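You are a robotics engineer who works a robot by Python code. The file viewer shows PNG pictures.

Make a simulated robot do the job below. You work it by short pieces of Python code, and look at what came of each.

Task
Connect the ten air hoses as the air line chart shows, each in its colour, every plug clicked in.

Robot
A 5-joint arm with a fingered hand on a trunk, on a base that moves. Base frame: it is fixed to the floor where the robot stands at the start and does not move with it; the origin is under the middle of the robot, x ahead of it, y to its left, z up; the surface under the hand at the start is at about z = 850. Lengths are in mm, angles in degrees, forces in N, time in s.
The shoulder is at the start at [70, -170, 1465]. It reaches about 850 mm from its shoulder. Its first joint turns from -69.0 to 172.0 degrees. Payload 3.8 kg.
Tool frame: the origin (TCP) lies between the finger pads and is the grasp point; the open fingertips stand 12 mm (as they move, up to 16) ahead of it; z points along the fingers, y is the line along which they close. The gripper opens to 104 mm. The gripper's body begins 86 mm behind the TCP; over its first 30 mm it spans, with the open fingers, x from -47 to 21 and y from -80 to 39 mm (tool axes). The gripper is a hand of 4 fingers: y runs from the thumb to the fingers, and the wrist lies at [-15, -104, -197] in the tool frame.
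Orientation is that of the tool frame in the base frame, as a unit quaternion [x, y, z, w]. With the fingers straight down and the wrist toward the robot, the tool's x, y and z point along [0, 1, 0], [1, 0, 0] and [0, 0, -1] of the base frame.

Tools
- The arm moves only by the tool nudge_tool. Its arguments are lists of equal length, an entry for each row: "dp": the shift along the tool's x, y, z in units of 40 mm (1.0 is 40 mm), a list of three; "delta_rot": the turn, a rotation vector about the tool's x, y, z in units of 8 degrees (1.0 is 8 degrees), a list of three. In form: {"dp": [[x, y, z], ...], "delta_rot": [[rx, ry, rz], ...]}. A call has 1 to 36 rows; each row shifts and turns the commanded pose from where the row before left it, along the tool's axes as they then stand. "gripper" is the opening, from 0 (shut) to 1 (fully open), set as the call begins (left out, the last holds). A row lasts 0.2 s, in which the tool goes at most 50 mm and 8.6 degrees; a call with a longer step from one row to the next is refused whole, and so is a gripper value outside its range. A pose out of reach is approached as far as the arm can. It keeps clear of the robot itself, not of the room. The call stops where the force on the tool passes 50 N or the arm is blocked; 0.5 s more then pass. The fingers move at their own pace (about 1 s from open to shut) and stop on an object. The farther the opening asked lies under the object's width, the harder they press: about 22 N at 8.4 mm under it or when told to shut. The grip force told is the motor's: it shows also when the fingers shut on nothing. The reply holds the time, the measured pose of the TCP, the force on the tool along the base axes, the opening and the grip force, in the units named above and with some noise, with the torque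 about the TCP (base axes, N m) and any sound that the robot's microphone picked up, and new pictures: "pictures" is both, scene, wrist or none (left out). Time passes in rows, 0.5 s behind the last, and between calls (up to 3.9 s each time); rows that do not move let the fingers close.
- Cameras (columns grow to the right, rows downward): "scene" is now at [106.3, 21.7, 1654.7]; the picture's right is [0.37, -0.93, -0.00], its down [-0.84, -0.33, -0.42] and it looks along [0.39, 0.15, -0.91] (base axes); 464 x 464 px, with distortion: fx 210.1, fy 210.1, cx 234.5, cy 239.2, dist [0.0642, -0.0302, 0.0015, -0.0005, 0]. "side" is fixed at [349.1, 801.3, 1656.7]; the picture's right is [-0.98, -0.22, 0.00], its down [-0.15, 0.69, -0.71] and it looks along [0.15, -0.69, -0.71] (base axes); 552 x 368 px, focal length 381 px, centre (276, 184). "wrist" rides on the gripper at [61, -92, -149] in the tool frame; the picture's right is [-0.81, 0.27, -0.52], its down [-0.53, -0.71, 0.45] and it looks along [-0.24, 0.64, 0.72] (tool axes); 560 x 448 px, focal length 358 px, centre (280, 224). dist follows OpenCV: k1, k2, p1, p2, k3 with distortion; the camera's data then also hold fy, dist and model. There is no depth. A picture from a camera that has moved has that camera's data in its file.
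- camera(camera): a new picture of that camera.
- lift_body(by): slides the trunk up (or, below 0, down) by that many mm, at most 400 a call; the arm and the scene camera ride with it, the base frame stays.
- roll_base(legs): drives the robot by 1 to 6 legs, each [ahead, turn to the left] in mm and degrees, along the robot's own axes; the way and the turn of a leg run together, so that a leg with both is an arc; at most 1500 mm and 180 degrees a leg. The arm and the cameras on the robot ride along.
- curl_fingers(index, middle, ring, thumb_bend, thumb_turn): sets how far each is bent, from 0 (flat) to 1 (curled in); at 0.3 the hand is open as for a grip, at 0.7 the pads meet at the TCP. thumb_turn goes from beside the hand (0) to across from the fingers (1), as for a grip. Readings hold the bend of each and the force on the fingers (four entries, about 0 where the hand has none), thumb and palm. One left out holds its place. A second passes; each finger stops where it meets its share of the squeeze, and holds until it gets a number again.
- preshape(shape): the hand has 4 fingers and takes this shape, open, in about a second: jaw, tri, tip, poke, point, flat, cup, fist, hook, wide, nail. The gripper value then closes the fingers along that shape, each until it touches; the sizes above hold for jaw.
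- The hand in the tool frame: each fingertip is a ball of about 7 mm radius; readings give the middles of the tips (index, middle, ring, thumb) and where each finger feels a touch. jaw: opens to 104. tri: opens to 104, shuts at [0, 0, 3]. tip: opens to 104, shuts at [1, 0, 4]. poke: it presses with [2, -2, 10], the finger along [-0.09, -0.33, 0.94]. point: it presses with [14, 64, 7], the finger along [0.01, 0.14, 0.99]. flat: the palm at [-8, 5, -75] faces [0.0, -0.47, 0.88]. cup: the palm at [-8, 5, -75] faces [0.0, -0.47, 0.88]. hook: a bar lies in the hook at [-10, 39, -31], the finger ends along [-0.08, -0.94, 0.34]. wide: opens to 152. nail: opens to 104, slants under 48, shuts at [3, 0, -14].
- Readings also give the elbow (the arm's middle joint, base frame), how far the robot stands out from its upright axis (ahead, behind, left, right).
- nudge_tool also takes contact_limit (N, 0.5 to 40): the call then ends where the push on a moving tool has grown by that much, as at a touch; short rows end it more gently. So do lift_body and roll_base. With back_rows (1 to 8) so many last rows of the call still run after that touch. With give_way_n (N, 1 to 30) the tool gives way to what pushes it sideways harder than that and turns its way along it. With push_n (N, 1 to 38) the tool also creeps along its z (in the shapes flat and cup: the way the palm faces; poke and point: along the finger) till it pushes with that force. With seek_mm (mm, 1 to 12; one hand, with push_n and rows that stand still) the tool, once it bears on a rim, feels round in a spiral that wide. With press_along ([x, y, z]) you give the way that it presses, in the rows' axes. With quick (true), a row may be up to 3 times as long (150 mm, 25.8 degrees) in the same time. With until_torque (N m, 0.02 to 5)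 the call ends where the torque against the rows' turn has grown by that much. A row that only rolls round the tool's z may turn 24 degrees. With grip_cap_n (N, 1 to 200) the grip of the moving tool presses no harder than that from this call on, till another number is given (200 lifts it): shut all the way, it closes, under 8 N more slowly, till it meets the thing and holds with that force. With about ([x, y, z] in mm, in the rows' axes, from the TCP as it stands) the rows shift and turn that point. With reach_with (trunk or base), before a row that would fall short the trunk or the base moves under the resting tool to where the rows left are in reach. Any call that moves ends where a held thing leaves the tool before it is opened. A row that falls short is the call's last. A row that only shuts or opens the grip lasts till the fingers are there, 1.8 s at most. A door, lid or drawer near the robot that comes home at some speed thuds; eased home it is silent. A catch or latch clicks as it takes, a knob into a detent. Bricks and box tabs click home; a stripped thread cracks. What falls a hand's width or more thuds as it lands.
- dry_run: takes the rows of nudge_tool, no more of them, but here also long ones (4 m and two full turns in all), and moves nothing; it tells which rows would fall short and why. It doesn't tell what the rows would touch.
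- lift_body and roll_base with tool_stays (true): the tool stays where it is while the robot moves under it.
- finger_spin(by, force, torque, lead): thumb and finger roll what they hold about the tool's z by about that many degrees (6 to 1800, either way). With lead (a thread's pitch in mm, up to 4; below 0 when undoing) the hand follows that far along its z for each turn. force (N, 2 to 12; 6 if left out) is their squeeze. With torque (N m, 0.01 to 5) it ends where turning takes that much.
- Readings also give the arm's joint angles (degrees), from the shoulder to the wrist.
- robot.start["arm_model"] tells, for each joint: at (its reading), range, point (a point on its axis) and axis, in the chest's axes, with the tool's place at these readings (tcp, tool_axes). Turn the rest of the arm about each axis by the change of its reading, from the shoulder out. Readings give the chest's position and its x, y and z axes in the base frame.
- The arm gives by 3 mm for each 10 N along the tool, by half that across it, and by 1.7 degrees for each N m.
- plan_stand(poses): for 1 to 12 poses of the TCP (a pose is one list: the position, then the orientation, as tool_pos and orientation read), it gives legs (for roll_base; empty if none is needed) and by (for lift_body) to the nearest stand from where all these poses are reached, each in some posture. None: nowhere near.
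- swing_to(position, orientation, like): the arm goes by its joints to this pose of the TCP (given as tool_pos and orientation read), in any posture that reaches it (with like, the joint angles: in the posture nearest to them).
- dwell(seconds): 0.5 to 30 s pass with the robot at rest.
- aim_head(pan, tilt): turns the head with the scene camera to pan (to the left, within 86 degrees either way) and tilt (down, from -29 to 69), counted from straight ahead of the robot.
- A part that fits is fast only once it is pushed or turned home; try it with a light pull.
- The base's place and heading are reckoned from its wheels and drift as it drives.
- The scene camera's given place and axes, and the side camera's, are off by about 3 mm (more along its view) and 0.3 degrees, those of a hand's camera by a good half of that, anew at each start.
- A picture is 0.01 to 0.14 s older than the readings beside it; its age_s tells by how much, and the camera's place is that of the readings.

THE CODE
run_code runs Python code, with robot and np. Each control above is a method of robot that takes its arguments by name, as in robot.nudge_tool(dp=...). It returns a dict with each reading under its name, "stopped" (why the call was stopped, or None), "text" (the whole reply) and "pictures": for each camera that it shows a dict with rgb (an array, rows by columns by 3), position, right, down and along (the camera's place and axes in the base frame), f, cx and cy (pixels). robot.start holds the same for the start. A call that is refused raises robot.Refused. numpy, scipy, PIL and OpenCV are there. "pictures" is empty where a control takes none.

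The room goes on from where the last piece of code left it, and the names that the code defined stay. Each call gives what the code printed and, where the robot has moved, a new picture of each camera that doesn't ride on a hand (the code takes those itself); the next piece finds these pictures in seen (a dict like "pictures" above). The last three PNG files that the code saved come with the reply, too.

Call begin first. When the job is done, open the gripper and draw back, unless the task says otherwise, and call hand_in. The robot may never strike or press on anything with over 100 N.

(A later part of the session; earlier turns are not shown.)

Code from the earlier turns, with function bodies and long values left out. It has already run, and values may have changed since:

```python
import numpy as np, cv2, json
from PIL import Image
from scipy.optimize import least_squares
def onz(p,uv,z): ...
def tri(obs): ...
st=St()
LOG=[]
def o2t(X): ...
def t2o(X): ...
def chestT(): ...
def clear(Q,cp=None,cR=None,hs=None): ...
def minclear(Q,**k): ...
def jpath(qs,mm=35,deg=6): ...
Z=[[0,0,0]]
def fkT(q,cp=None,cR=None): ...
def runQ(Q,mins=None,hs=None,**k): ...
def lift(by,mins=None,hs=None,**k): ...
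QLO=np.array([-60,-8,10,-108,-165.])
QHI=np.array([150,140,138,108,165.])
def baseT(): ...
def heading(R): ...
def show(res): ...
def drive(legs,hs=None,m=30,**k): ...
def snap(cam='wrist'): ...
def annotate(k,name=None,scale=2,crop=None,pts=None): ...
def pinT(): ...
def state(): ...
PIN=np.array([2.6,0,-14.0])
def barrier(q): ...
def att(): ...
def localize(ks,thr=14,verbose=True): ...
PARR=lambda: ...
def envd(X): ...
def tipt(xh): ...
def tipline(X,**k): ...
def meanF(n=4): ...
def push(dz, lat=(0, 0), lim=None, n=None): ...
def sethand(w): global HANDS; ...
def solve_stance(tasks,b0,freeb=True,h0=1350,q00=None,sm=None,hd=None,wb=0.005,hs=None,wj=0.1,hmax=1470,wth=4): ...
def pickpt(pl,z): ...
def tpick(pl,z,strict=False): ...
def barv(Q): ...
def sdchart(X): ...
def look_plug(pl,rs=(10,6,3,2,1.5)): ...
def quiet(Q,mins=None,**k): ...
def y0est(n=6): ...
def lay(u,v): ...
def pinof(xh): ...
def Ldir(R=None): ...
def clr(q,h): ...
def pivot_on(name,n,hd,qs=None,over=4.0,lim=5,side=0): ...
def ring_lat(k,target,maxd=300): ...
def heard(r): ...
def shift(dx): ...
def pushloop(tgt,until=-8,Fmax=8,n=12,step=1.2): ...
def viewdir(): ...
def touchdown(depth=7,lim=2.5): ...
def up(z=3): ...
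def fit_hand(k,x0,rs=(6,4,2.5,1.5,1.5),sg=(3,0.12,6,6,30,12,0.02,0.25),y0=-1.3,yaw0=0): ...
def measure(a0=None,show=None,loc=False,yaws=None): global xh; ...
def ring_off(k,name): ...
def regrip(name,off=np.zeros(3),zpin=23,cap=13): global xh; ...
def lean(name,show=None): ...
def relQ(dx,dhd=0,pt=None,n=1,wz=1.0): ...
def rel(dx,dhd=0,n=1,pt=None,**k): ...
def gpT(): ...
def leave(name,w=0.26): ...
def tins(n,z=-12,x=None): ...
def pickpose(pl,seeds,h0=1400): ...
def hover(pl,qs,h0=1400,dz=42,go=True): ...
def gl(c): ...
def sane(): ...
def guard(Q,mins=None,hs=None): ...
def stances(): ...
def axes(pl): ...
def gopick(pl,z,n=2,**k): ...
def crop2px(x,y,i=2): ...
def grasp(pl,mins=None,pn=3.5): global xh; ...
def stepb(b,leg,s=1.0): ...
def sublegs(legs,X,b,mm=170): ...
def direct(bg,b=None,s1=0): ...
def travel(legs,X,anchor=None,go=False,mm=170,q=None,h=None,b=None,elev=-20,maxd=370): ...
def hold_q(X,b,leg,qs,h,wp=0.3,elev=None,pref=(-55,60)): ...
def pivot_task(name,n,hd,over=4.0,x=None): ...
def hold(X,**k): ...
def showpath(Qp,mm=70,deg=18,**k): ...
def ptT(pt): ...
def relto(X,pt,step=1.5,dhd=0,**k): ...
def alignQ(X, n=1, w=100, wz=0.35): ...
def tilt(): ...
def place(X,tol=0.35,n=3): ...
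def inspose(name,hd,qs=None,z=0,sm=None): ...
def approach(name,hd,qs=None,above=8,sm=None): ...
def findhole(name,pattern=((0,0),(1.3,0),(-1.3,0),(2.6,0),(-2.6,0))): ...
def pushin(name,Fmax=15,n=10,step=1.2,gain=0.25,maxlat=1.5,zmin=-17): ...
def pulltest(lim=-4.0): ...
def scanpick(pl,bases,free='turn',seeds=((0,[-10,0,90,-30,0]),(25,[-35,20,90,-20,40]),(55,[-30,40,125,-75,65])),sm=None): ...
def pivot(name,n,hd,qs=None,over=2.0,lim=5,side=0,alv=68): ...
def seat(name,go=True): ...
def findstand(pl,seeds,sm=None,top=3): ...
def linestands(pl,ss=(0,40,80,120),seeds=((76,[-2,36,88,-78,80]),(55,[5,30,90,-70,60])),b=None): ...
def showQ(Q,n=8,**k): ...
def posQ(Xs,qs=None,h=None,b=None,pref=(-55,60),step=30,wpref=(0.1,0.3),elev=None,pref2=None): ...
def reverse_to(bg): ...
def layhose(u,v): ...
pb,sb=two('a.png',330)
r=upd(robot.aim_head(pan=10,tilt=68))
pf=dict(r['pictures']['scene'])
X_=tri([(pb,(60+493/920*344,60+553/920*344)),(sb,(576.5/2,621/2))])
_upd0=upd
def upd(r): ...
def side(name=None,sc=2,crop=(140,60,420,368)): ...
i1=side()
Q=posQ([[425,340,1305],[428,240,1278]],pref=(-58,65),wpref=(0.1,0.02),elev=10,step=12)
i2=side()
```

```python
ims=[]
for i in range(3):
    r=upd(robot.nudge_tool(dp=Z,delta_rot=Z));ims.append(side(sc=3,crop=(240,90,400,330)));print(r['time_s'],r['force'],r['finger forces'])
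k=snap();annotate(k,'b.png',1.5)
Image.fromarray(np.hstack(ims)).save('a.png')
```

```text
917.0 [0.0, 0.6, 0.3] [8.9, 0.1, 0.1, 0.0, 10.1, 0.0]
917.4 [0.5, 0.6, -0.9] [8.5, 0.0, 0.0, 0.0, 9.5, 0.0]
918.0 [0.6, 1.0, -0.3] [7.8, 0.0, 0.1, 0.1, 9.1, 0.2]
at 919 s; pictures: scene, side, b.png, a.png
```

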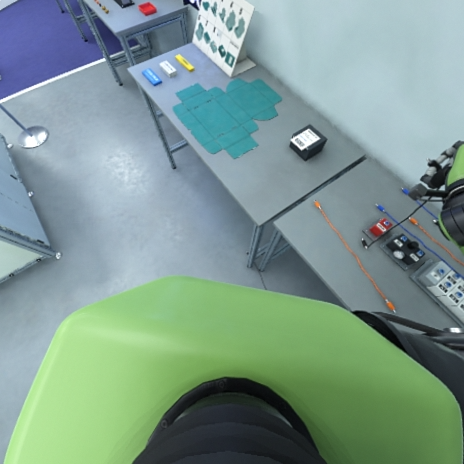

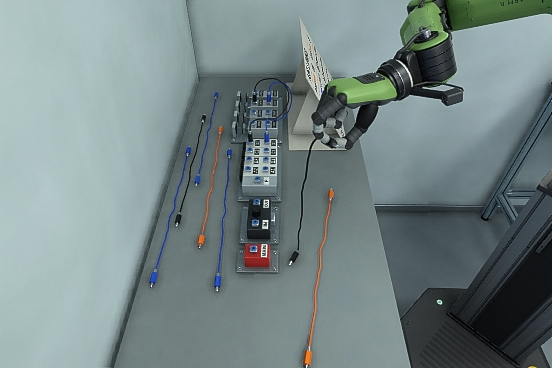

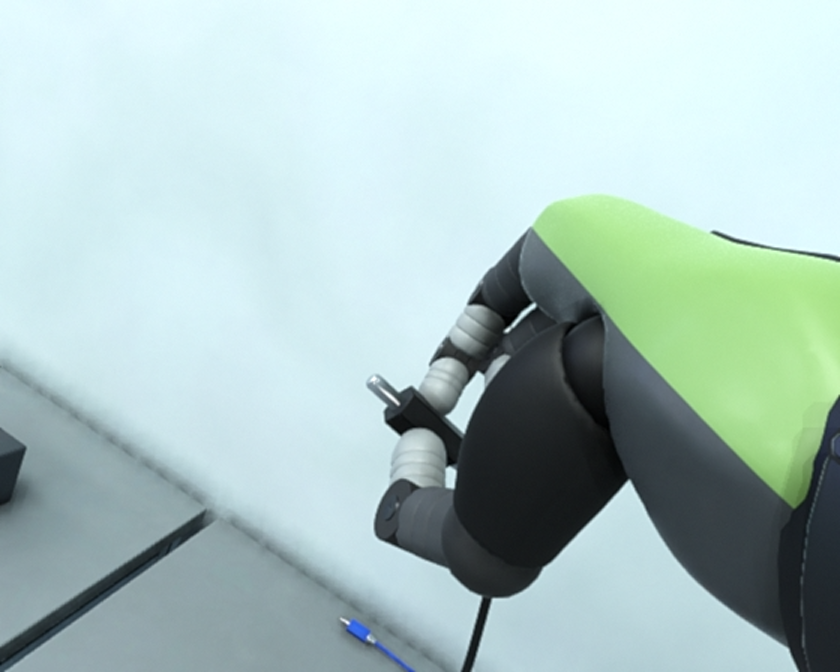

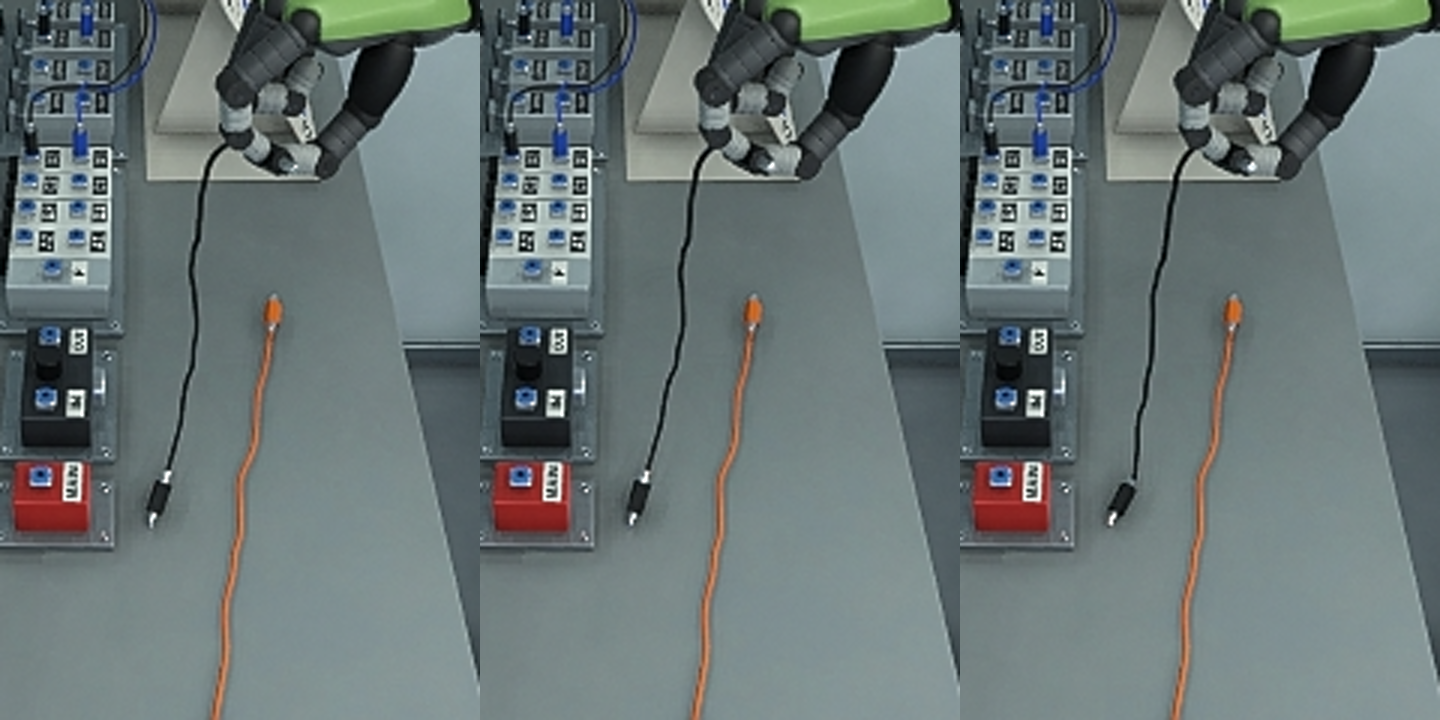

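```python
Q=posQ([[432,180,1240],[438,90,1190],[445,0,1130]],pref=(-70,70),wpref=(0.1,0.02),elev=-40,step=15);showQ(Q,5);runQ(jpath(list(Q),14,4));i1=side()
upd(robot.dwell(seconds=1));i2=side();Image.fromarray(np.hstack([i1,i2])).save('a.png')
sethand(10);xh0=np.array([3.6,-1.3,-13,-4,66,0])
for b_ in([-115,254.5,44],[-140,240,44],[-150,215,44],[-160,196,44]):
    res=solve_stance([tins('C2'),tins('C1')],b_,False,1300,[[-42,80,75,-62,54]]*2,hd=[-45,-45],sm={'blocks':3});show(res)
```

```text
[ -9.  63. 128. -58.  77.] [ 426.  240. 1277.] stem [-0.4  0.9  0.2] hd 26 [405, 288, 394, 548, 376]
[-23.  83. 127. -58.  72.] [ 432.  180. 1240.] stem [-0.5  0.8 -0.3] hd 21 [373, 336, 391, 527, 333]
[-34.  92. 125. -65.  63.] [ 436.  116. 1204.] stem [-0.5  0.6 -0.6] hd 9 [344, 333, 388, 538, 290]
[-38.  87. 120. -70.  66.] [ 441.   56. 1167.] stem [-0.3  0.7 -0.6] hd -3 [308, 273, 377, 527, 251]
[-40.  83. 113. -69.  68.] [ 445.   -0. 1130.] stem [-0.2  0.7 -0.6] hd -12 [271, 218, 367, 516, 221]
base [-115.   254.5   44. ] cost 0.4 [ 68.7  654.5  308.08 631.82 385.  ]
    q [-42.  78.  74. -62.  59.] h 1270 err 0.0 hd -45 [50, 119, 205, 554, 5]
    q [-52.  79.  81. -69.  69.] h 1295 err 0.0 hd -47 [50, 92, 254, 555, 5]
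base [-140.  240.   44.] cost 0.0 [ 97.4  640.   333.08 637.83 385.  ]
    q [-33.  77.  72. -62.  50.] h 1252 err 0.0 hd -45 [50, 119, 205, 554, 5]
    q [-47.  79.  80. -68.  64.] h 1282 err 0.0 hd -45 [50, 91, 254, 554, 5]
base [-150.  215.   44.] cost 0.0 [120.56 615.   343.08 628.13 385.  ]
    q [-27.  76.  74. -65.  44.] h 1239 err 0.0 hd -45 [50, 119, 205, 554, 5]
    q [-42.  78.  82. -70.  58.] h 1272 err 0.0 hd -45 [50, 91, 254, 554, 5]
base [-160.  196.   44.] cost 0.0 [140.26 596.   353.08 623.06 385.  ]
    q [-22.  75.  75. -68.  39.] h 1223 err 0.0 hd -45 [50, 119, 205, 554, 5]
    q [-37.  77.  83. -73.  53.] h 1261 err 0.0 hd -45 [50, 91, 254, 554, 5]
at 928 s; pictures: scene, side, a.png
```

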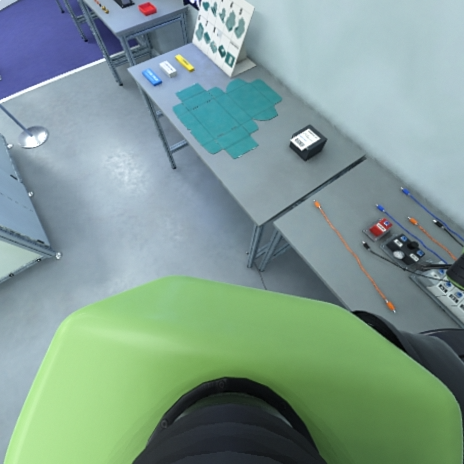

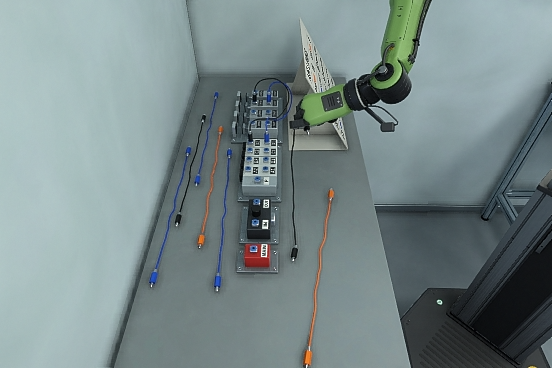

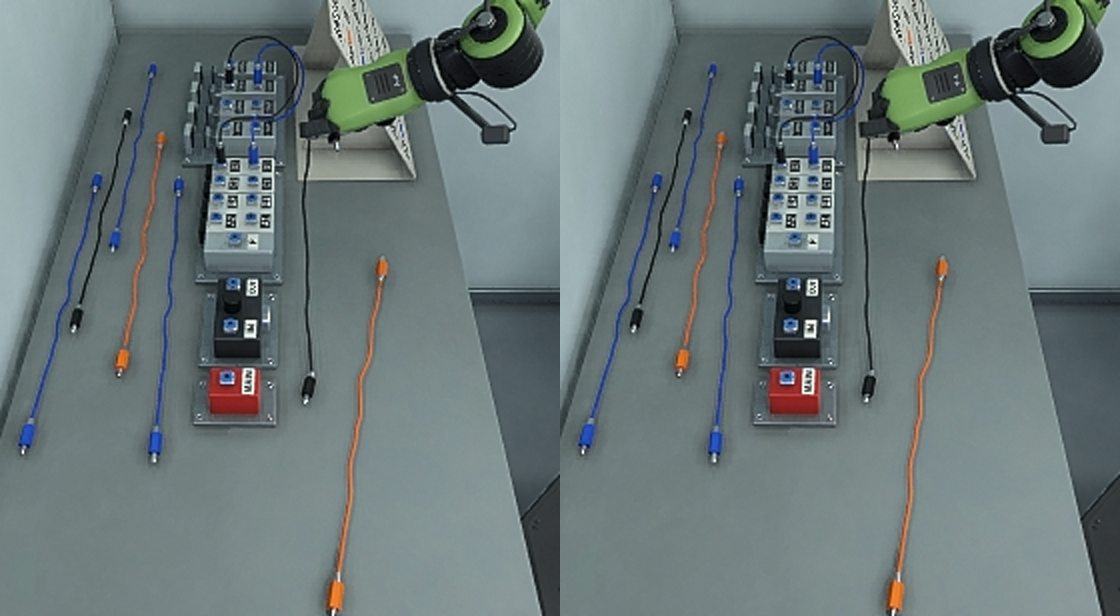

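```python
k,im=measure(a0=[80,90,100]);localize([k]);print(baseT())
for b_ in(baseT(),stepb(baseT(),[40,0])):
    res=solve_stance([tins('C2'),tins('C1'),pivot_task('B2',(0,1),-45)],b_,False,1250,[[-22,75,75,-68,39]]*3,hd=[-45,-45,-45],sm={'blocks':3});show(res)
```

```text
xh [  2.52  -1.41 -10.9    4.26  96.09  38.76] inl 0.95 130 [-0.01 -0.27] tip [ 27.31   0.45 -13.54]
localize n 8 shift [1.72 3.   0.17 1.65] rms 0.11 dz 1.67
[-201.77  156.1    43.94]
base [-201.77  156.1    43.94] cost 0.1 [135.34 556.1  394.97 621.53 385.  ]
    q [ -2.  74.  74. -72.  20.] h 1144 err 0.0 hd -45 [50, 105, 205, 550, 5]
    q [-20.  75.  82. -76.  37.] h 1210 err 0.0 hd -45 [50, 91, 254, 529, 5]
    q [  2.  73.  79. -77.  10.] h 1120 err 0.0 hd -43 [54, 109, 206, 556, 12]
base [-172.97  183.86   43.94] cost 0.0 [157.99 583.86 366.17 623.03 385.  ]
    q [-17.  75.  75. -69.  34.] h 1204 err 0.0 hd -45 [50, 116, 205, 554, 5]
    q [-31.  76.  83. -74.  48.] h 1247 err 0.0 hd -45 [50, 91, 254, 545, 5]
    q [-12.  74.  79. -75.  24.] h 1187 err 0.0 hd -45 [54, 125, 205, 566, 12]
at 929 s; pictures: scene, side
```

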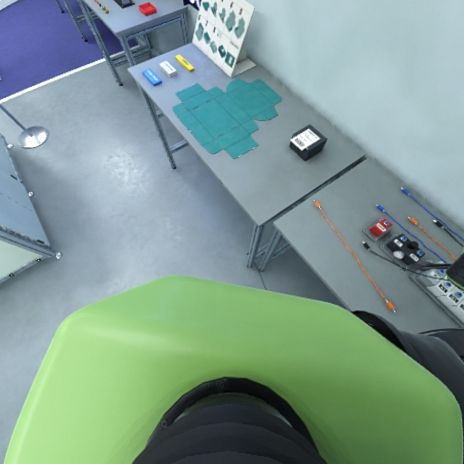

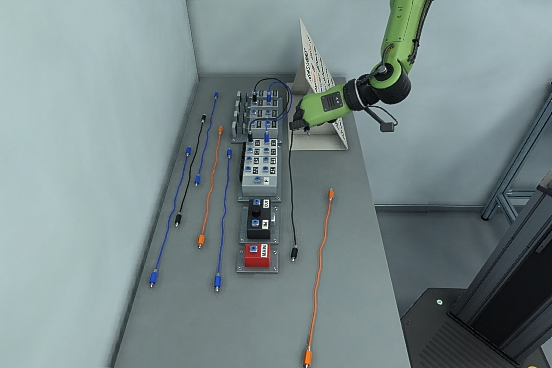

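```python
def gomix(q,h,n=None,mins=None,mm=22,deg=4,check=True):
    q=np.array(q,float);q_s=st.q.copy();h_s=st.cp[2];n=n or max(1,int(np.ceil(abs(h-h_s)/65)));mins=mins or {'blocks':25,'table':40,'chart':30}
    for i in range(1,n+1):
        qi=q_s+(q-q_s)*i/n;hi=h_s+(h-h_s)*i/n
        if hi>st.cp[2]+1: lift(hi-st.cp[2],mins=mins)
        runQ(jpath([st.q,qi],mm,deg),mins=mins)
        if hi<st.cp[2]-1: lift(hi-st.cp[2],mins=mins)
def showmix(q,h,n=5):
    q=np.array(q,float);cp,cR=chestT()
    for s in np.linspace(0,1,n+1):
        c=np.r_[cp[:2],cp[2]+(h-cp[2])*s];x_=st.q+(q-st.q)*s;p_,R_=fkT(x_,c,cR);print(x_.round(),round(c[2]),(p_+R_@PIN).round(),round(heading(R_)),list(minclear(x_,cp=c,cR=cR).values()))
drive([[45,0]])
showmix([-12,74,79,-75,24],1187+90)
gomix([-12,74,79,-75,24],1187+90);k,im=measure();localize([k]);annotate(k,'b.png',1.5);side('a.png')
```

```text
t 930.4 stop None | T [ 487.27   25.49 1122.67] q [-38.3  80.9 113.2 -69.   66.3] h 1483.8 F [-0.8, -0.1, -0.1] w 7.7 ff 9.9 
   base [-173.25  185.35   43.64]
[-38.  81. 113. -69.  66.] 1485 [ 481.   36. 1131.] -12 [272, 253, 331, 547, 204]
[-33.  80. 106. -70.  58.] 1444 [ 521.    2. 1111.] -19 [252, 226, 291, 549, 183]
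[-28.  78. 100. -71.  49.] 1402 [ 552.  -34. 1091.] -25 [232, 204, 258, 552, 173]
[-23.  77.  93. -73.  41.] 1360 [ 575.  -72. 1070.] -32 [208, 185, 233, 556, 151]
[-17.  75.  86. -74.  32.] 1319 [ 588. -109. 1046.] -39 [175, 167, 216, 561, 128]
[-12.  74.  79. -75.  24.] 1277 [ 594. -146. 1019.] -46 [143, 147, 208, 567, 90]
  xh [  3.15  -1.56 -10.71   3.17  98.35  37.83] inl 0.94 132 [-0.01 -0.27] tip [ 27.85  -0.18 -14.33]
localize n 3 shift [-0.43 -1.26  0.03 -0.45] rms 0.07 dz 1.22
at 941 s; pictures: scene, side, b.png, a.png
```

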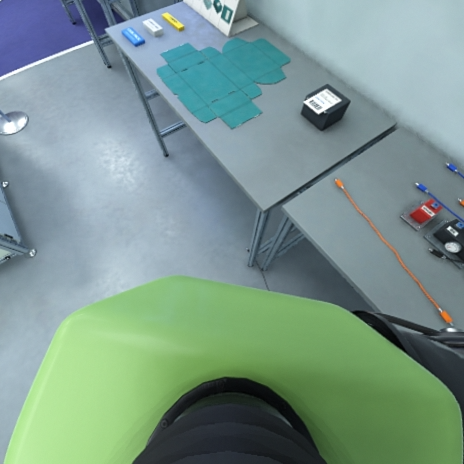

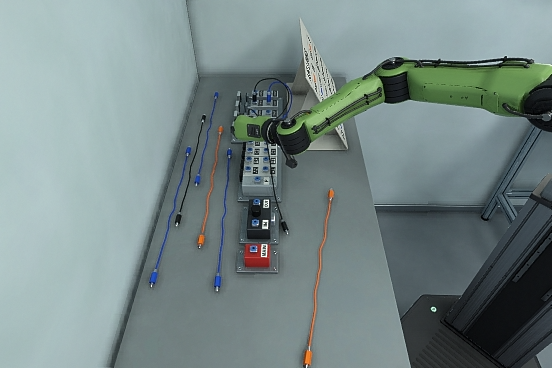

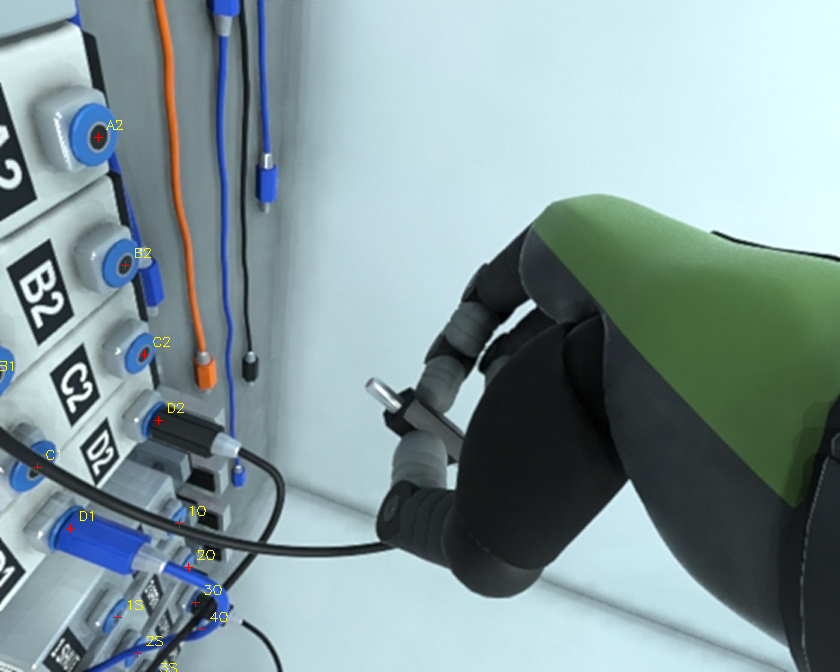

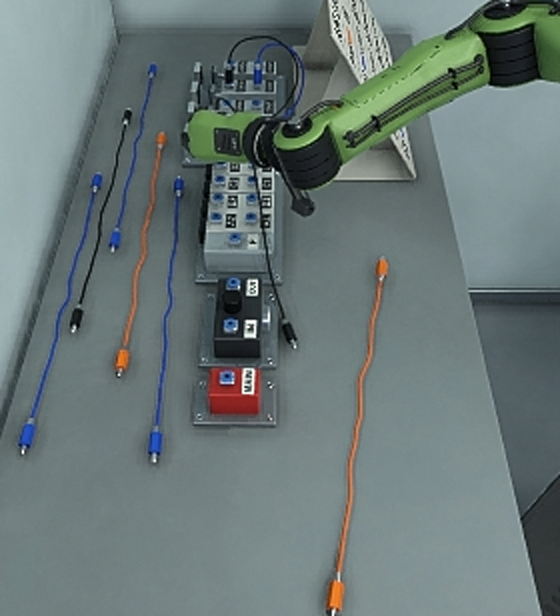

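```python
Q=posQ([[500,-110,1050],[410,-100,1050],[410,-140,1000]],pref=(-75,45),wpref=(0.1,0.05),elev=-60,step=20);showQ(Q,7)
```

```text
[-12.  74.  78. -74.  23.] [ 593. -149. 1016.] stem [-0.   0.4 -0.9] hd -46 [141, 144, 209, 565, 86]
[-12.  74.  85. -87.  28.] [ 562. -136. 1027.] stem [ 0.   0.4 -0.9] hd -52 [148, 153, 237, 564, 103]
[-37.  87. 101. -94.  10.] [ 516. -117. 1044.] stem [-0.4 -0.3 -0.9] hd -43 [137, 131, 294, 557, 96]
[ -45.   89.  110. -107.    9.] [ 465. -106. 1049.] stem [-0.4 -0.4 -0.8] hd -44 [134, 127, 345, 561, 103]
[ -49.   89.  114. -108.   -9.] [ 440. -100. 1038.] stem [-0.6 -0.6 -0.5] hd -43 [121, 131, 376, 558, 102]
[ -53.   88.  116. -108.   -9.] [ 423. -108. 1023.] stem [-0.6 -0.6 -0.5] hd -43 [105, 122, 394, 555, 101]
[ -49.   82.  111. -108.   11.] [ 411. -140.  999.] stem [-0.5 -0.3 -0.8] hd -50 [97, 91, 394, 540, 90]
at 941 s; pictures: none, as the robot has not moved
```

```python
Q=posQ([[500,-110,1050],[420,-100,1040],[420,-140,990]],pref=(-85,45),wpref=(0.05,0.5),step=20);showQ(Q,7)
```

```text
[-12.  74.  78. -74.  23.] [ 593. -149. 1016.] stem [-0.   0.4 -0.9] hd -46 [141, 144, 209, 565, 86]
[-15.  75.  86. -86.  27.] [ 562. -136. 1027.] stem [-0.   0.3 -0.9] hd -50 [144, 152, 238, 561, 103]
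[-38.  88. 101. -96.  31.] [ 516. -117. 1044.] stem [-0.1 -0.  -1. ] hd -44 [125, 132, 288, 560, 112]
[ -46.   91.  109. -108.   35.] [ 469. -106. 1045.] stem [-0.1 -0.1 -1. ] hd -45 [114, 127, 335, 565, 114]
[ -52.   92.  113. -108.   20.] [ 445. -101. 1032.] stem [-0.4 -0.4 -0.8] hd -41 [117, 129, 366, 567, 100]
[ -55.   91.  115. -108.   21.] [ 429. -109. 1017.] stem [-0.4 -0.4 -0.8] hd -41 [106, 120, 383, 565, 95]
[ -50.   84.  110. -108.   42.] [ 421. -140.  989.] stem [-0.2 -0.  -1. ] hd -50 [75, 93, 381, 543, 87]
at 941 s; pictures: none, as the robot has not moved
```

```python
Q=posQ([[500,-110,1040],[430,-125,1010],[425,-145,980]],pref=(-85,45),wpref=(0.05,0.8),step=20);showQ(Q,5)
runQ(jpath(list(Q),18,4),mins={'chart':40,'table':35,'blocks':30});side('a.png',3,(200,60,420,330))
```

```text
[-12.  74.  78. -74.  23.] [ 593. -149. 1016.] stem [-0.   0.4 -0.9] hd -46 [141, 144, 209, 565, 86]
[-17.  76.  89. -91.  30.] [ 547. -130. 1028.] stem [ 0.   0.3 -1. ] hd -52 [142, 147, 253, 559, 108]
[-45.  91. 104. -99.  36.] [ 500. -110. 1040.] stem [-0.1 -0.1 -1. ] hd -42 [115, 132, 305, 567, 109]
[ -48.   87.  109. -108.   42.] [ 448. -121. 1017.] stem [-0.1 -0.  -1. ] hd -47 [94, 112, 354, 555, 101]
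[ -49.   83.  108. -105.   44.] [ 426. -145.  979.] stem [-0.1  0.  -1. ] hd -50 [69, 90, 376, 541, 77]
at 946 s; pictures: scene, side, a.png
```

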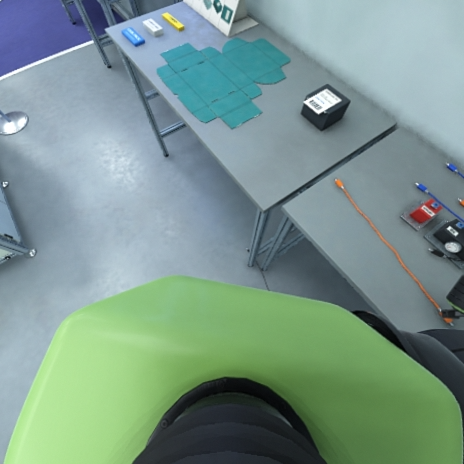

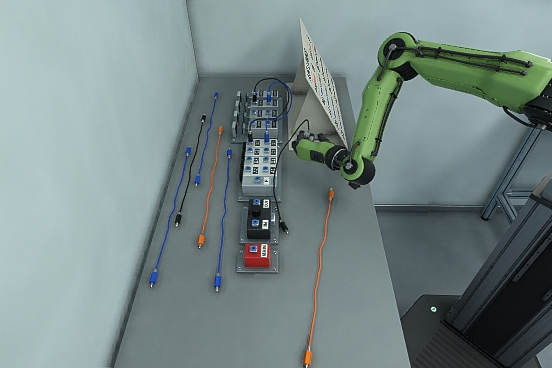

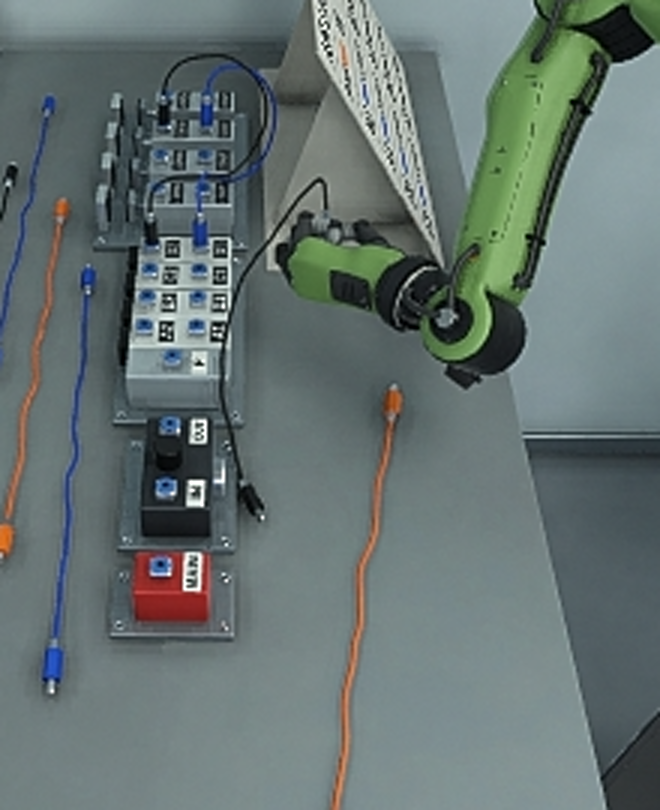

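```python
lift(110)
Q=posQ([[380,-110,1090],[290,-100,1090]],pref=(-70,60),wpref=(0.05,0.5),step=20);showQ(Q,6);print(st.cp[2])
```

```text
[ -49.   82.  108. -105.   44.] [ 426. -144. 1090.] stem [-0.1  0.  -1. ] hd -50 [180, 83, 375, 541, 172]
[ -55.   85.  116. -108.   43.] [ 397. -121. 1087.] stem [-0.3 -0.  -1. ] hd -45 [185, 108, 408, 546, 182]
[ -59.   88.  120. -108.   40.] [ 383. -109. 1085.] stem [-0.4 -0.1 -0.9] hd -42 [191, 121, 426, 553, 183]
[ -64.   88.  126. -108.   29.] [ 351. -104. 1076.] stem [-0.5 -0.3 -0.8] hd -40 [183, 131, 463, 552, 193]
[ -64.   87.  128. -108.   24.] [ 335. -101. 1071.] stem [-0.6 -0.3 -0.7] hd -40 [177, 137, 479, 546, 202]
[ -64.   83.  133. -108.   15.] [ 301.  -93. 1062.] stem [-0.7 -0.3 -0.6] hd -41 [167, 154, 514, 533, 226]
1385.7
at 948 s; pictures: scene, side
```

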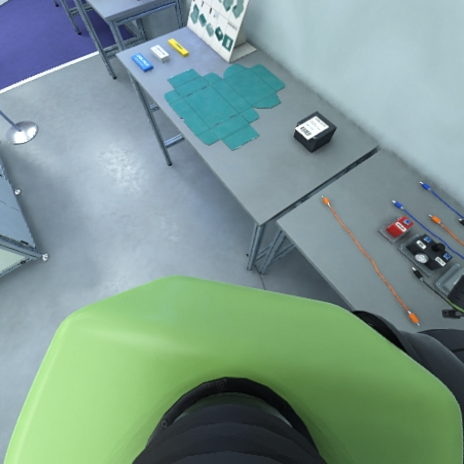

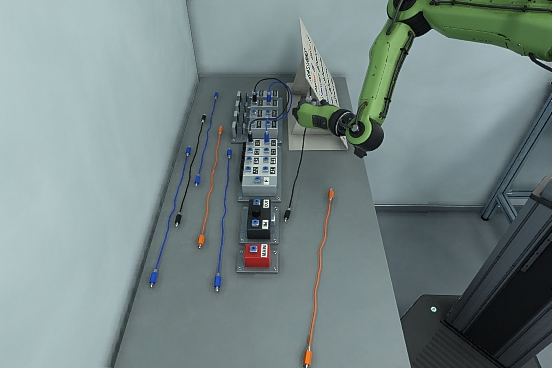

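```python
def solveq(X,h,qs=None,pref=(-70,60),wpref=(0.05,0.5)):
    cp,cR=chestT();cp=np.r_[cp[:2],h];qs=st.q if qs is None else np.array(qs,float)
    def f(q):
        p,R=fkT(q,cp,cR);return np.r_[p+R@PIN-X,0.3*barrier(q),0.02*(q-qs),np.array(wpref)*(q[3:]-pref),[1.0*max(0,45-v[0]) for k,v in clear(q,cp,cR).items() if k in('chart','back','right')]]
    return least_squares(f,np.clip(qs,QLO+.01,QHI-.01),bounds=(QLO,QHI),max_nfev=40).x
q1=solveq([340,-115,1090],1485,pref=(-80,50));showmix(q1,1485,3);gomix(q1,1485,n=4);i1=side(None,3,(200,60,420,330))
lift(-130);i2=side(None,3,(200,60,420,330));Image.fromarray(np.hstack([i1,i2])).save('a.png')
```

```text
[ -49.   82.  108. -105.   44.] 1387 [ 426. -144. 1090.] -50 [180, 83, 375, 541, 172]
[ -49.   78.  110. -103.   46.] 1420 [ 399. -139. 1087.] -50 [199, 90, 403, 531, 186]
[ -49.   74.  113. -100.   48.] 1452 [ 370. -129. 1087.] -50 [221, 103, 432, 522, 199]
[-50.  69. 116. -97.  50.] 1485 [ 340. -115. 1090.] -49 [226, 124, 459, 515, 219]
at 959 s; pictures: scene, side, a.png
```

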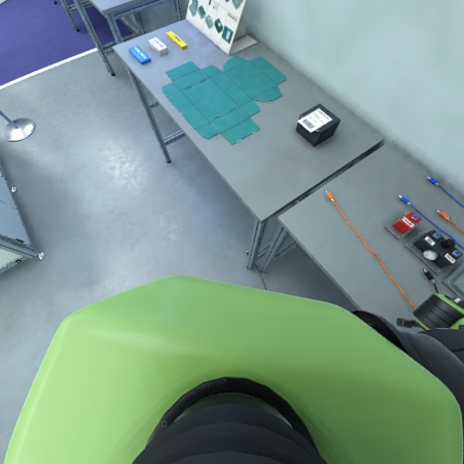

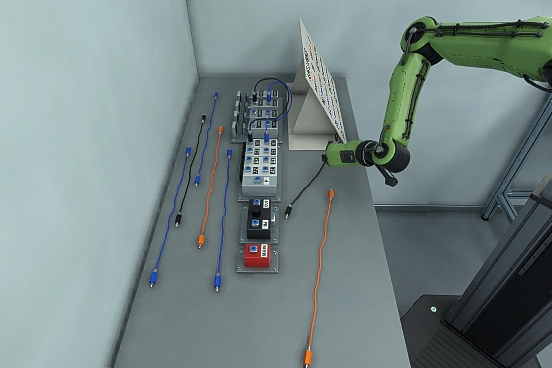

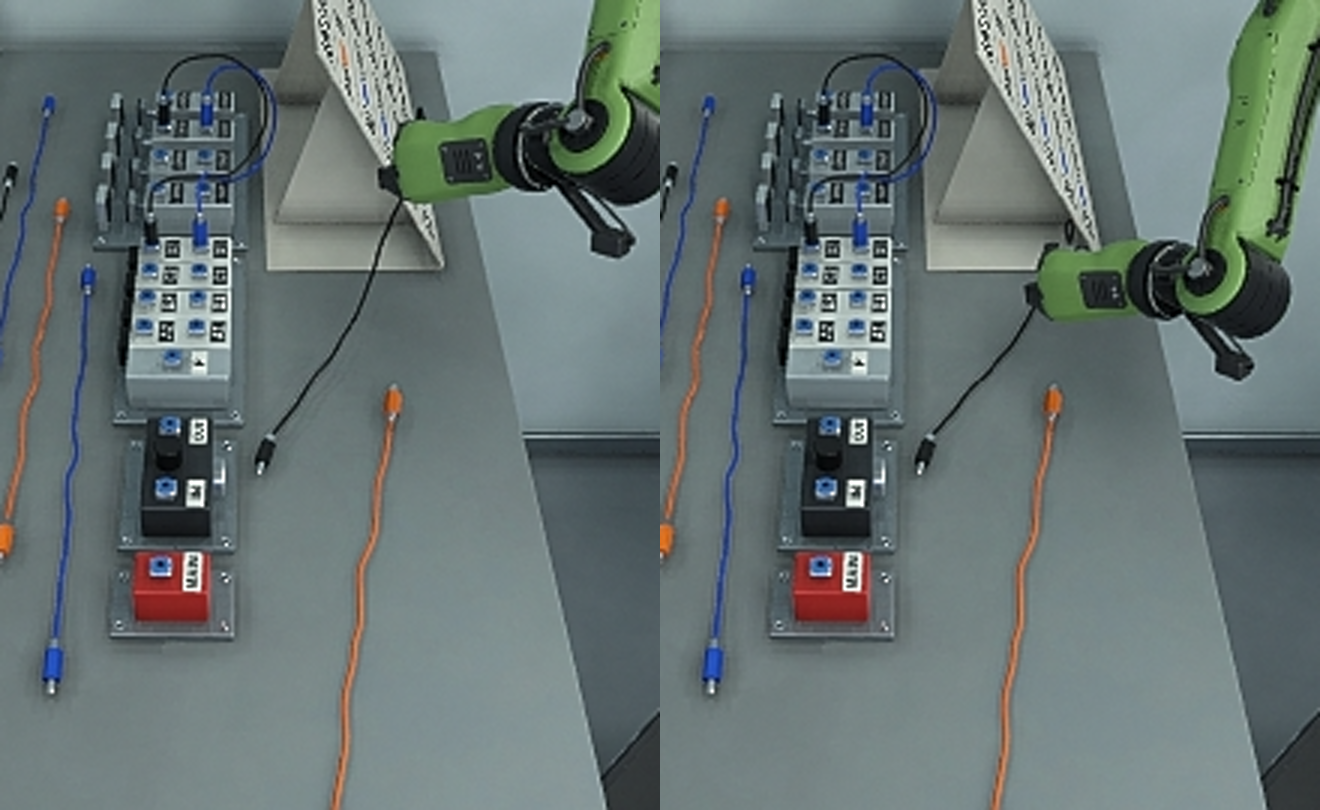

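```python
sethand(21)
for pl_ in([479,35,65],[452,5,55]):
    print(pl_);scanpick(pl_,[(-90,-30),(-50,60),(-100,100),(0,100),(-170,185)],seeds=((10,[-10,20,90,-50,30]),(35,[-25,45,100,-55,80])),sm={'blocks':-3})
sethand(10)
```

```text
[479, 35, 65]
[-90. -30.  62.] 1.0 [-17.  39. 101. -85.  99.] 1370 1.0 -25 [-1, 95, 322, 494, -4] 165.0
[-90. -30.  58.] 1.1 [-12.  38. 108. -94.  92.] 1321 1.0 -25 [-1, 70, 322, 487, -4] 165.0
[-50.  60.  49.] 1.0 [-21.  40. 119. -92.  91.] 1310 0.9 -25 [-2, 79, 322, 491, -4] 143.0
[-100.  100.   46.] 1.0 [-17.  39. 101. -76.  85.] 1364 1.0 -25 [-1, 151, 322, 534, -4] 151.0
[-100.  100.   42.] 1.3 [-12.  37. 106. -82.  78.] 1330 1.1 -24 [-1, 144, 322, 533, -4] 151.0
[ -0. 100.  45.] 1.3 [-29.  43. 131. -97.  93.] 1278 0.9 -25 [-2, 54, 322, 481, -4] 80.0
[  0. 100.  42.] 1.9 [-25.  42. 133. -99.  89.] 1262 1.1 -24 [-1, 49, 322, 483, -4] 80.0
[-170.  185.   30.] 1.0 [  5.  31.  82. -67.  58.] 1359 1.0 -25 [-1, 219, 323, 634, -4] 155.0
[-170.  185.   34.] 1.1 [  2.  33.  76. -60.  64.] 1397 1.1 -25 [-1, 220, 323, 637, -4] 155.0
[452, 5, 55]
[-90. -30.  61.] 0.0 [-20.  38. 104. -92. 107.] 1369 0.0 -35 [-2, 101, 352, 478, 11] 165.0
[-90. -30.  61.] 0.0 [-20.  38. 104. -92. 107.] 1369 0.0 -35 [-2, 101, 352, 478, 11] 165.0
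[-50.  60.  52.] 0.0 [-30.  42. 117. -92. 108.] 1342 0.0 -35 [-2, 101, 352, 478, 11] 143.0
[-50.  60.  52.] 0.0 [-30.  42. 117. -92. 108.] 1342 0.0 -35 [-2, 101, 352, 478, 11] 143.0
[-100.  100.   43.] 0.0 [-18.  39. 108. -86.  92.] 1344 0.0 -35 [-1, 146, 352, 514, 11] 151.0
[-100.  100.   42.] 0.0 [-16.  39. 110. -89.  90.] 1328 0.0 -35 [-1, 141, 352, 514, 11] 151.0
[ -0. 100.  54.] 0.0 [-46.  48. 126. -91. 121.] 1330 0.0 -35 [-2, 78, 352, 476, 11] 80.0
[ -0. 100.  54.] 0.0 [-46.  48. 126. -91. 121.] 1330 0.0 -35 [-2, 78, 352, 476, 11] 80.0
[-170.  185.   35.] 0.0 [ -4.  36.  81. -66.  76.] 1395 0.0 -35 [-1, 188, 352, 612, 11] 155.0
[-170.  185.   30.] 0.0 [  1.  34.  90. -76.  69.] 1341 0.0 -35 [-1, 188, 352, 606, 11] 155.0
at 959 s; pictures: none, as the robot has not moved
```

```python
lift(1485-st.cp[2]);q1=solveq([335,-125,1122],1485,pref=(-90,50));runQ(jpath([st.q,q1],10,3),mins={'chart':40});i1=side(None,3,(200,60,420,330))
lift(-150);print(att())
q2=solveq([460,-120,985],1290,pref=(-88,42));showmix(q2,1290,3);gomix(q2,1290,n=2);i2=side(None,3,(200,60,420,330))
q3=np.array([-12,74,79,-75,24.]);showmix(q3,1187+55,4);gomix(q3,1187+55,n=3);i3=side(None,3,(200,60,420,330))
Image.fromarray(np.hstack([i1,i2,i3])).save('a.png');k,im=measure();localize([k]);annotate(k,'b.png',1.5)
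```

```text
{'pin': [335.4, -125.1, 971.7], 'elev': -71, 'azim': -134, 'hd': -50}
[ -53.   74.  119. -104.   50.] 1335 [ 335. -125.  972.] -50 [105, 103, 465, 518, 144]
[ -51.   77.  115. -101.   47.] 1320 [ 378. -124.  971.] -48 [99, 103, 426, 527, 108]
[-48.  80. 111. -98.  44.] 1305 [ 419. -122.  976.] -45 [93, 108, 385, 536, 80]
[-46.  84. 106. -95.  42.] 1290 [ 460. -120.  985.] -43 [92, 119, 345, 546, 69]
[-46.  83. 106. -95.  41.] 1294 [ 460. -121.  988.] -43 [95, 118, 345, 546, 71]
[-38.  81.  99. -90.  37.] 1281 [ 499. -126.  987.] -44 [96, 132, 305, 546, 63]
[-29.  79.  93. -85.  33.] 1268 [ 534. -132.  987.] -45 [99, 148, 269, 550, 68]
[-20.  76.  86. -80.  28.] 1255 [ 565. -140.  986.] -46 [104, 147, 237, 556, 69]
[-12.  74.  79. -75.  24.] 1242 [ 593. -148.  984.] -46 [108, 139, 209, 565, 66]
  xh [  3.04  -1.6  -10.75   7.16  97.65  38.84] inl 0.91 128 [ 0.   -0.27] tip [ 27.62   1.52 -14.05]
localize n 6 shift [-1.39 -0.33 -0.04 -0.98] rms 0.15 dz 0.24
at 976 s; pictures: scene, side, a.png, b.png
```

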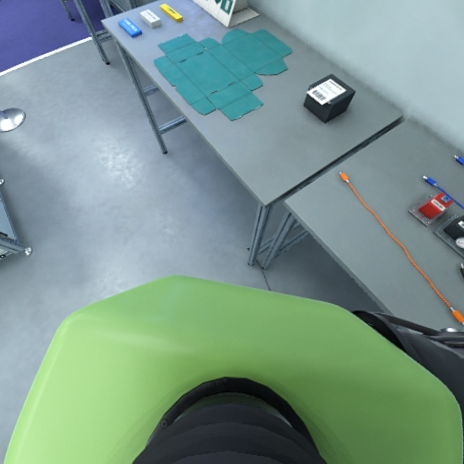

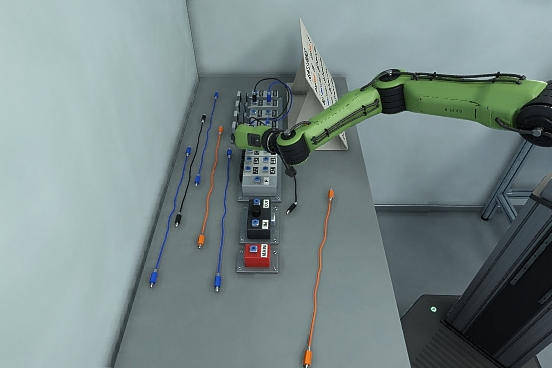

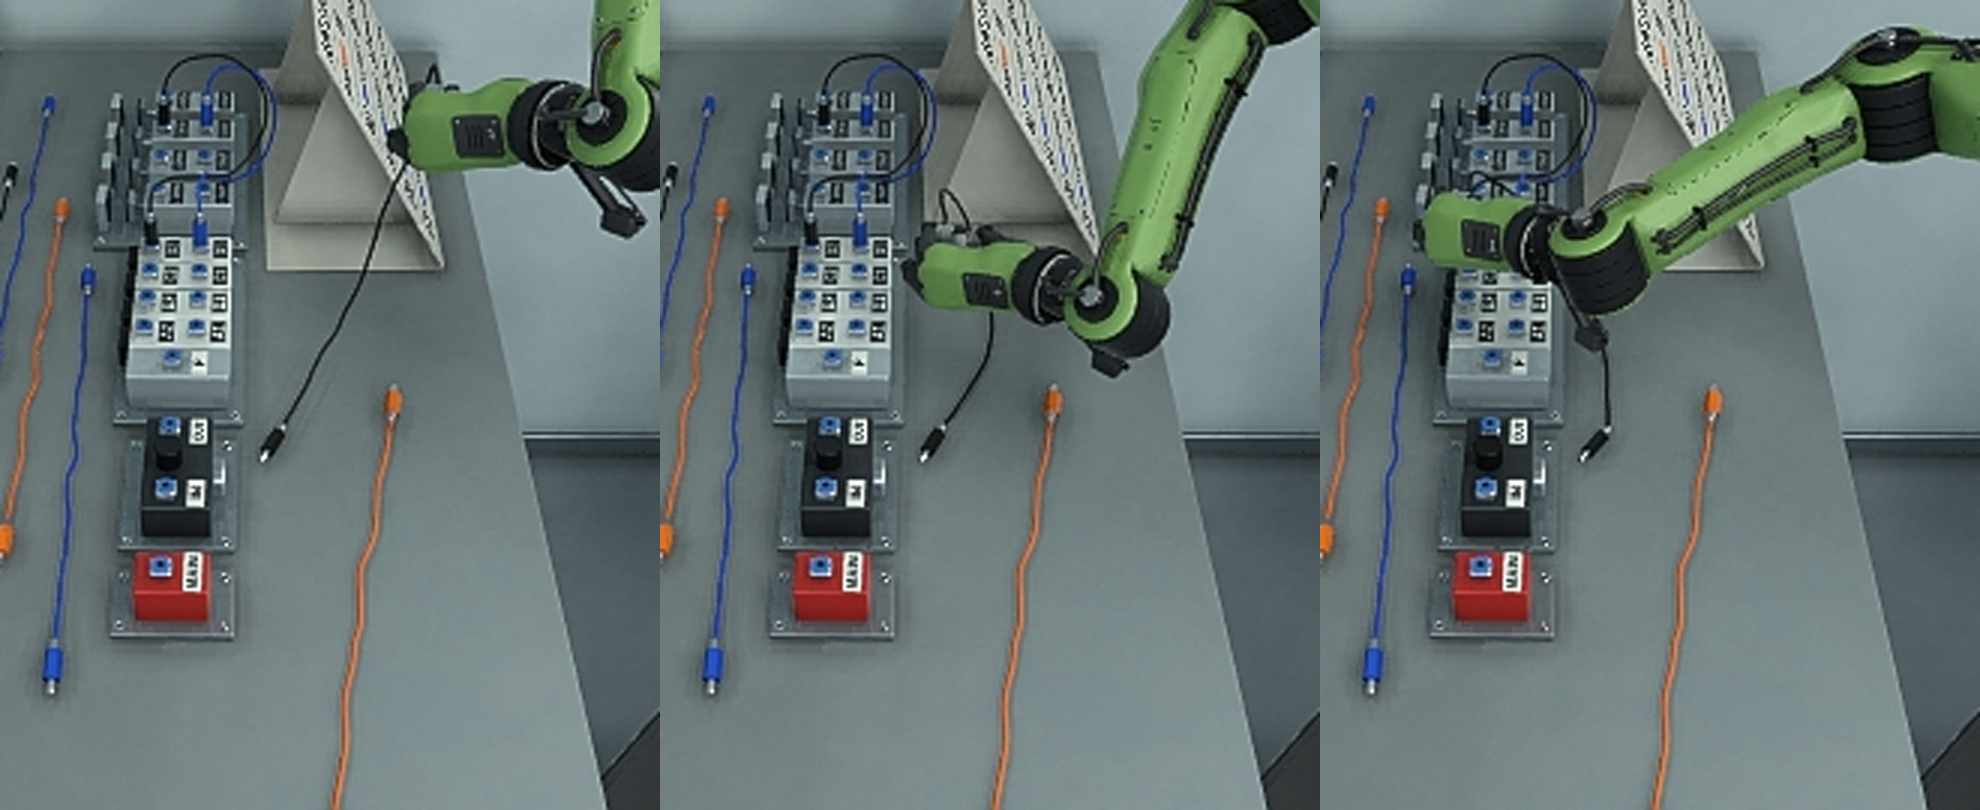

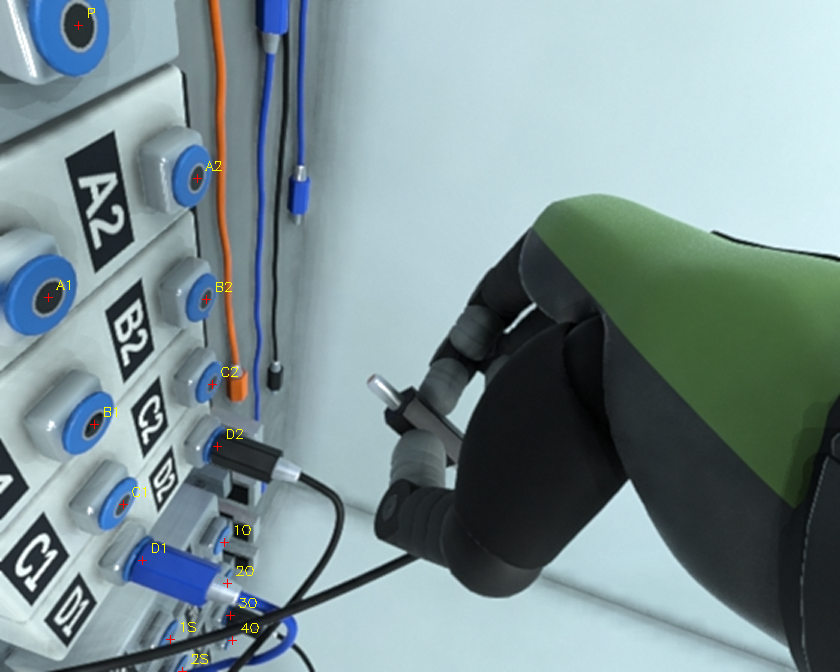

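```python
pivot('B2',(0,1),-46)
approach('C2',-46)
ok,tgt=findhole('C2');print(ok,meanF(3));state()
k,im=measure();Image.fromarray(np.hstack([annotate(k,None,5,(180,200,330,330)),im])).save('b.png')
```

```text
pivot [ -8.  73.  78. -75.  22.] 1183 0.0 -46 L [-0.09  1.    0.  ] {'table': 57, 'chart': 124, 'back': 204, 'right': 568, 'blocks': 12}
  xh [  2.98  -1.63 -10.82   6.65  97.09  39.22] inl 0.91 129 [ 0.   -0.29] tip [ 27.62   1.27 -13.88]
  tip [ -0.01 -12.52  -5.88]
  F [-0.19 -1.66  0.26] short 1.4824799423359423
  xh [  2.29  -1.72 -10.94   2.26  80.02  -0.71] inl 0.83 125 [0.01 0.32] tip [26.89 -0.74 -6.61]
  pin [ 597.46 -147.77  948.77] F [-0.4, -0.8, -0.7] [0.26, -0.03, -0.69] w 7.3 ff 10.0 [8.5, 0.0, 0.0, 0.0, 8.5, 0.0] tips [[5.6, 8.9, -14.1], [4.2, -13.2, -14.9]] touch [[5.6, 5.0, -13.4], None, None, [2.9, -8.0, -13.7]] h 1200.6
inspose [-20.  81.  79. -76.  24.] 1149 0.0 -46 {'table': 33, 'chart': 113, 'back': 205, 'right': 557, 'blocks': 17}
  xh [  2.92  -1.7  -11.1    0.7   81.91 -16.18] inl 0.86 124 [-0.   -0.13] tip [27.67 -1.4  -7.58]
  rings 2 [0.29 0.54 0.  ]
  xh [  3.13  -1.63 -10.87   1.33  81.06 -22.55] inl 0.92 121 [-0.   -0.29] tip [27.82 -1.05 -6.98]
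  rings 5 [0.28 0.98 0.  ]
 try 0 0 resid [0.07 0.08] z -3.43 True
True [-0.25 -0.07  1.68]
  pin [ 594.86 -171.07  931.65] F [-0.5, 0.0, 1.4] [-0.23, -0.11, 1.68] w 7.2 ff 9.9 [8.2, 0.0, 0.0, 0.0, 8.7, 0.0] tips [[4.2, 9.2, -14.7], [4.2, -13.2, -14.9]] touch [[3.7, 5.3, -14.1], None, None, [4.2, -7.3, -14.7]] h 1149.4
  xh [  3.43  -1.21  -9.93   9.73  66.92 -20.85] inl 0.84 57 [-0.01 -0.14] tip [26.1   3.02 -0.27]
at 997 s; pictures: scene, side, a.png, b.png
```

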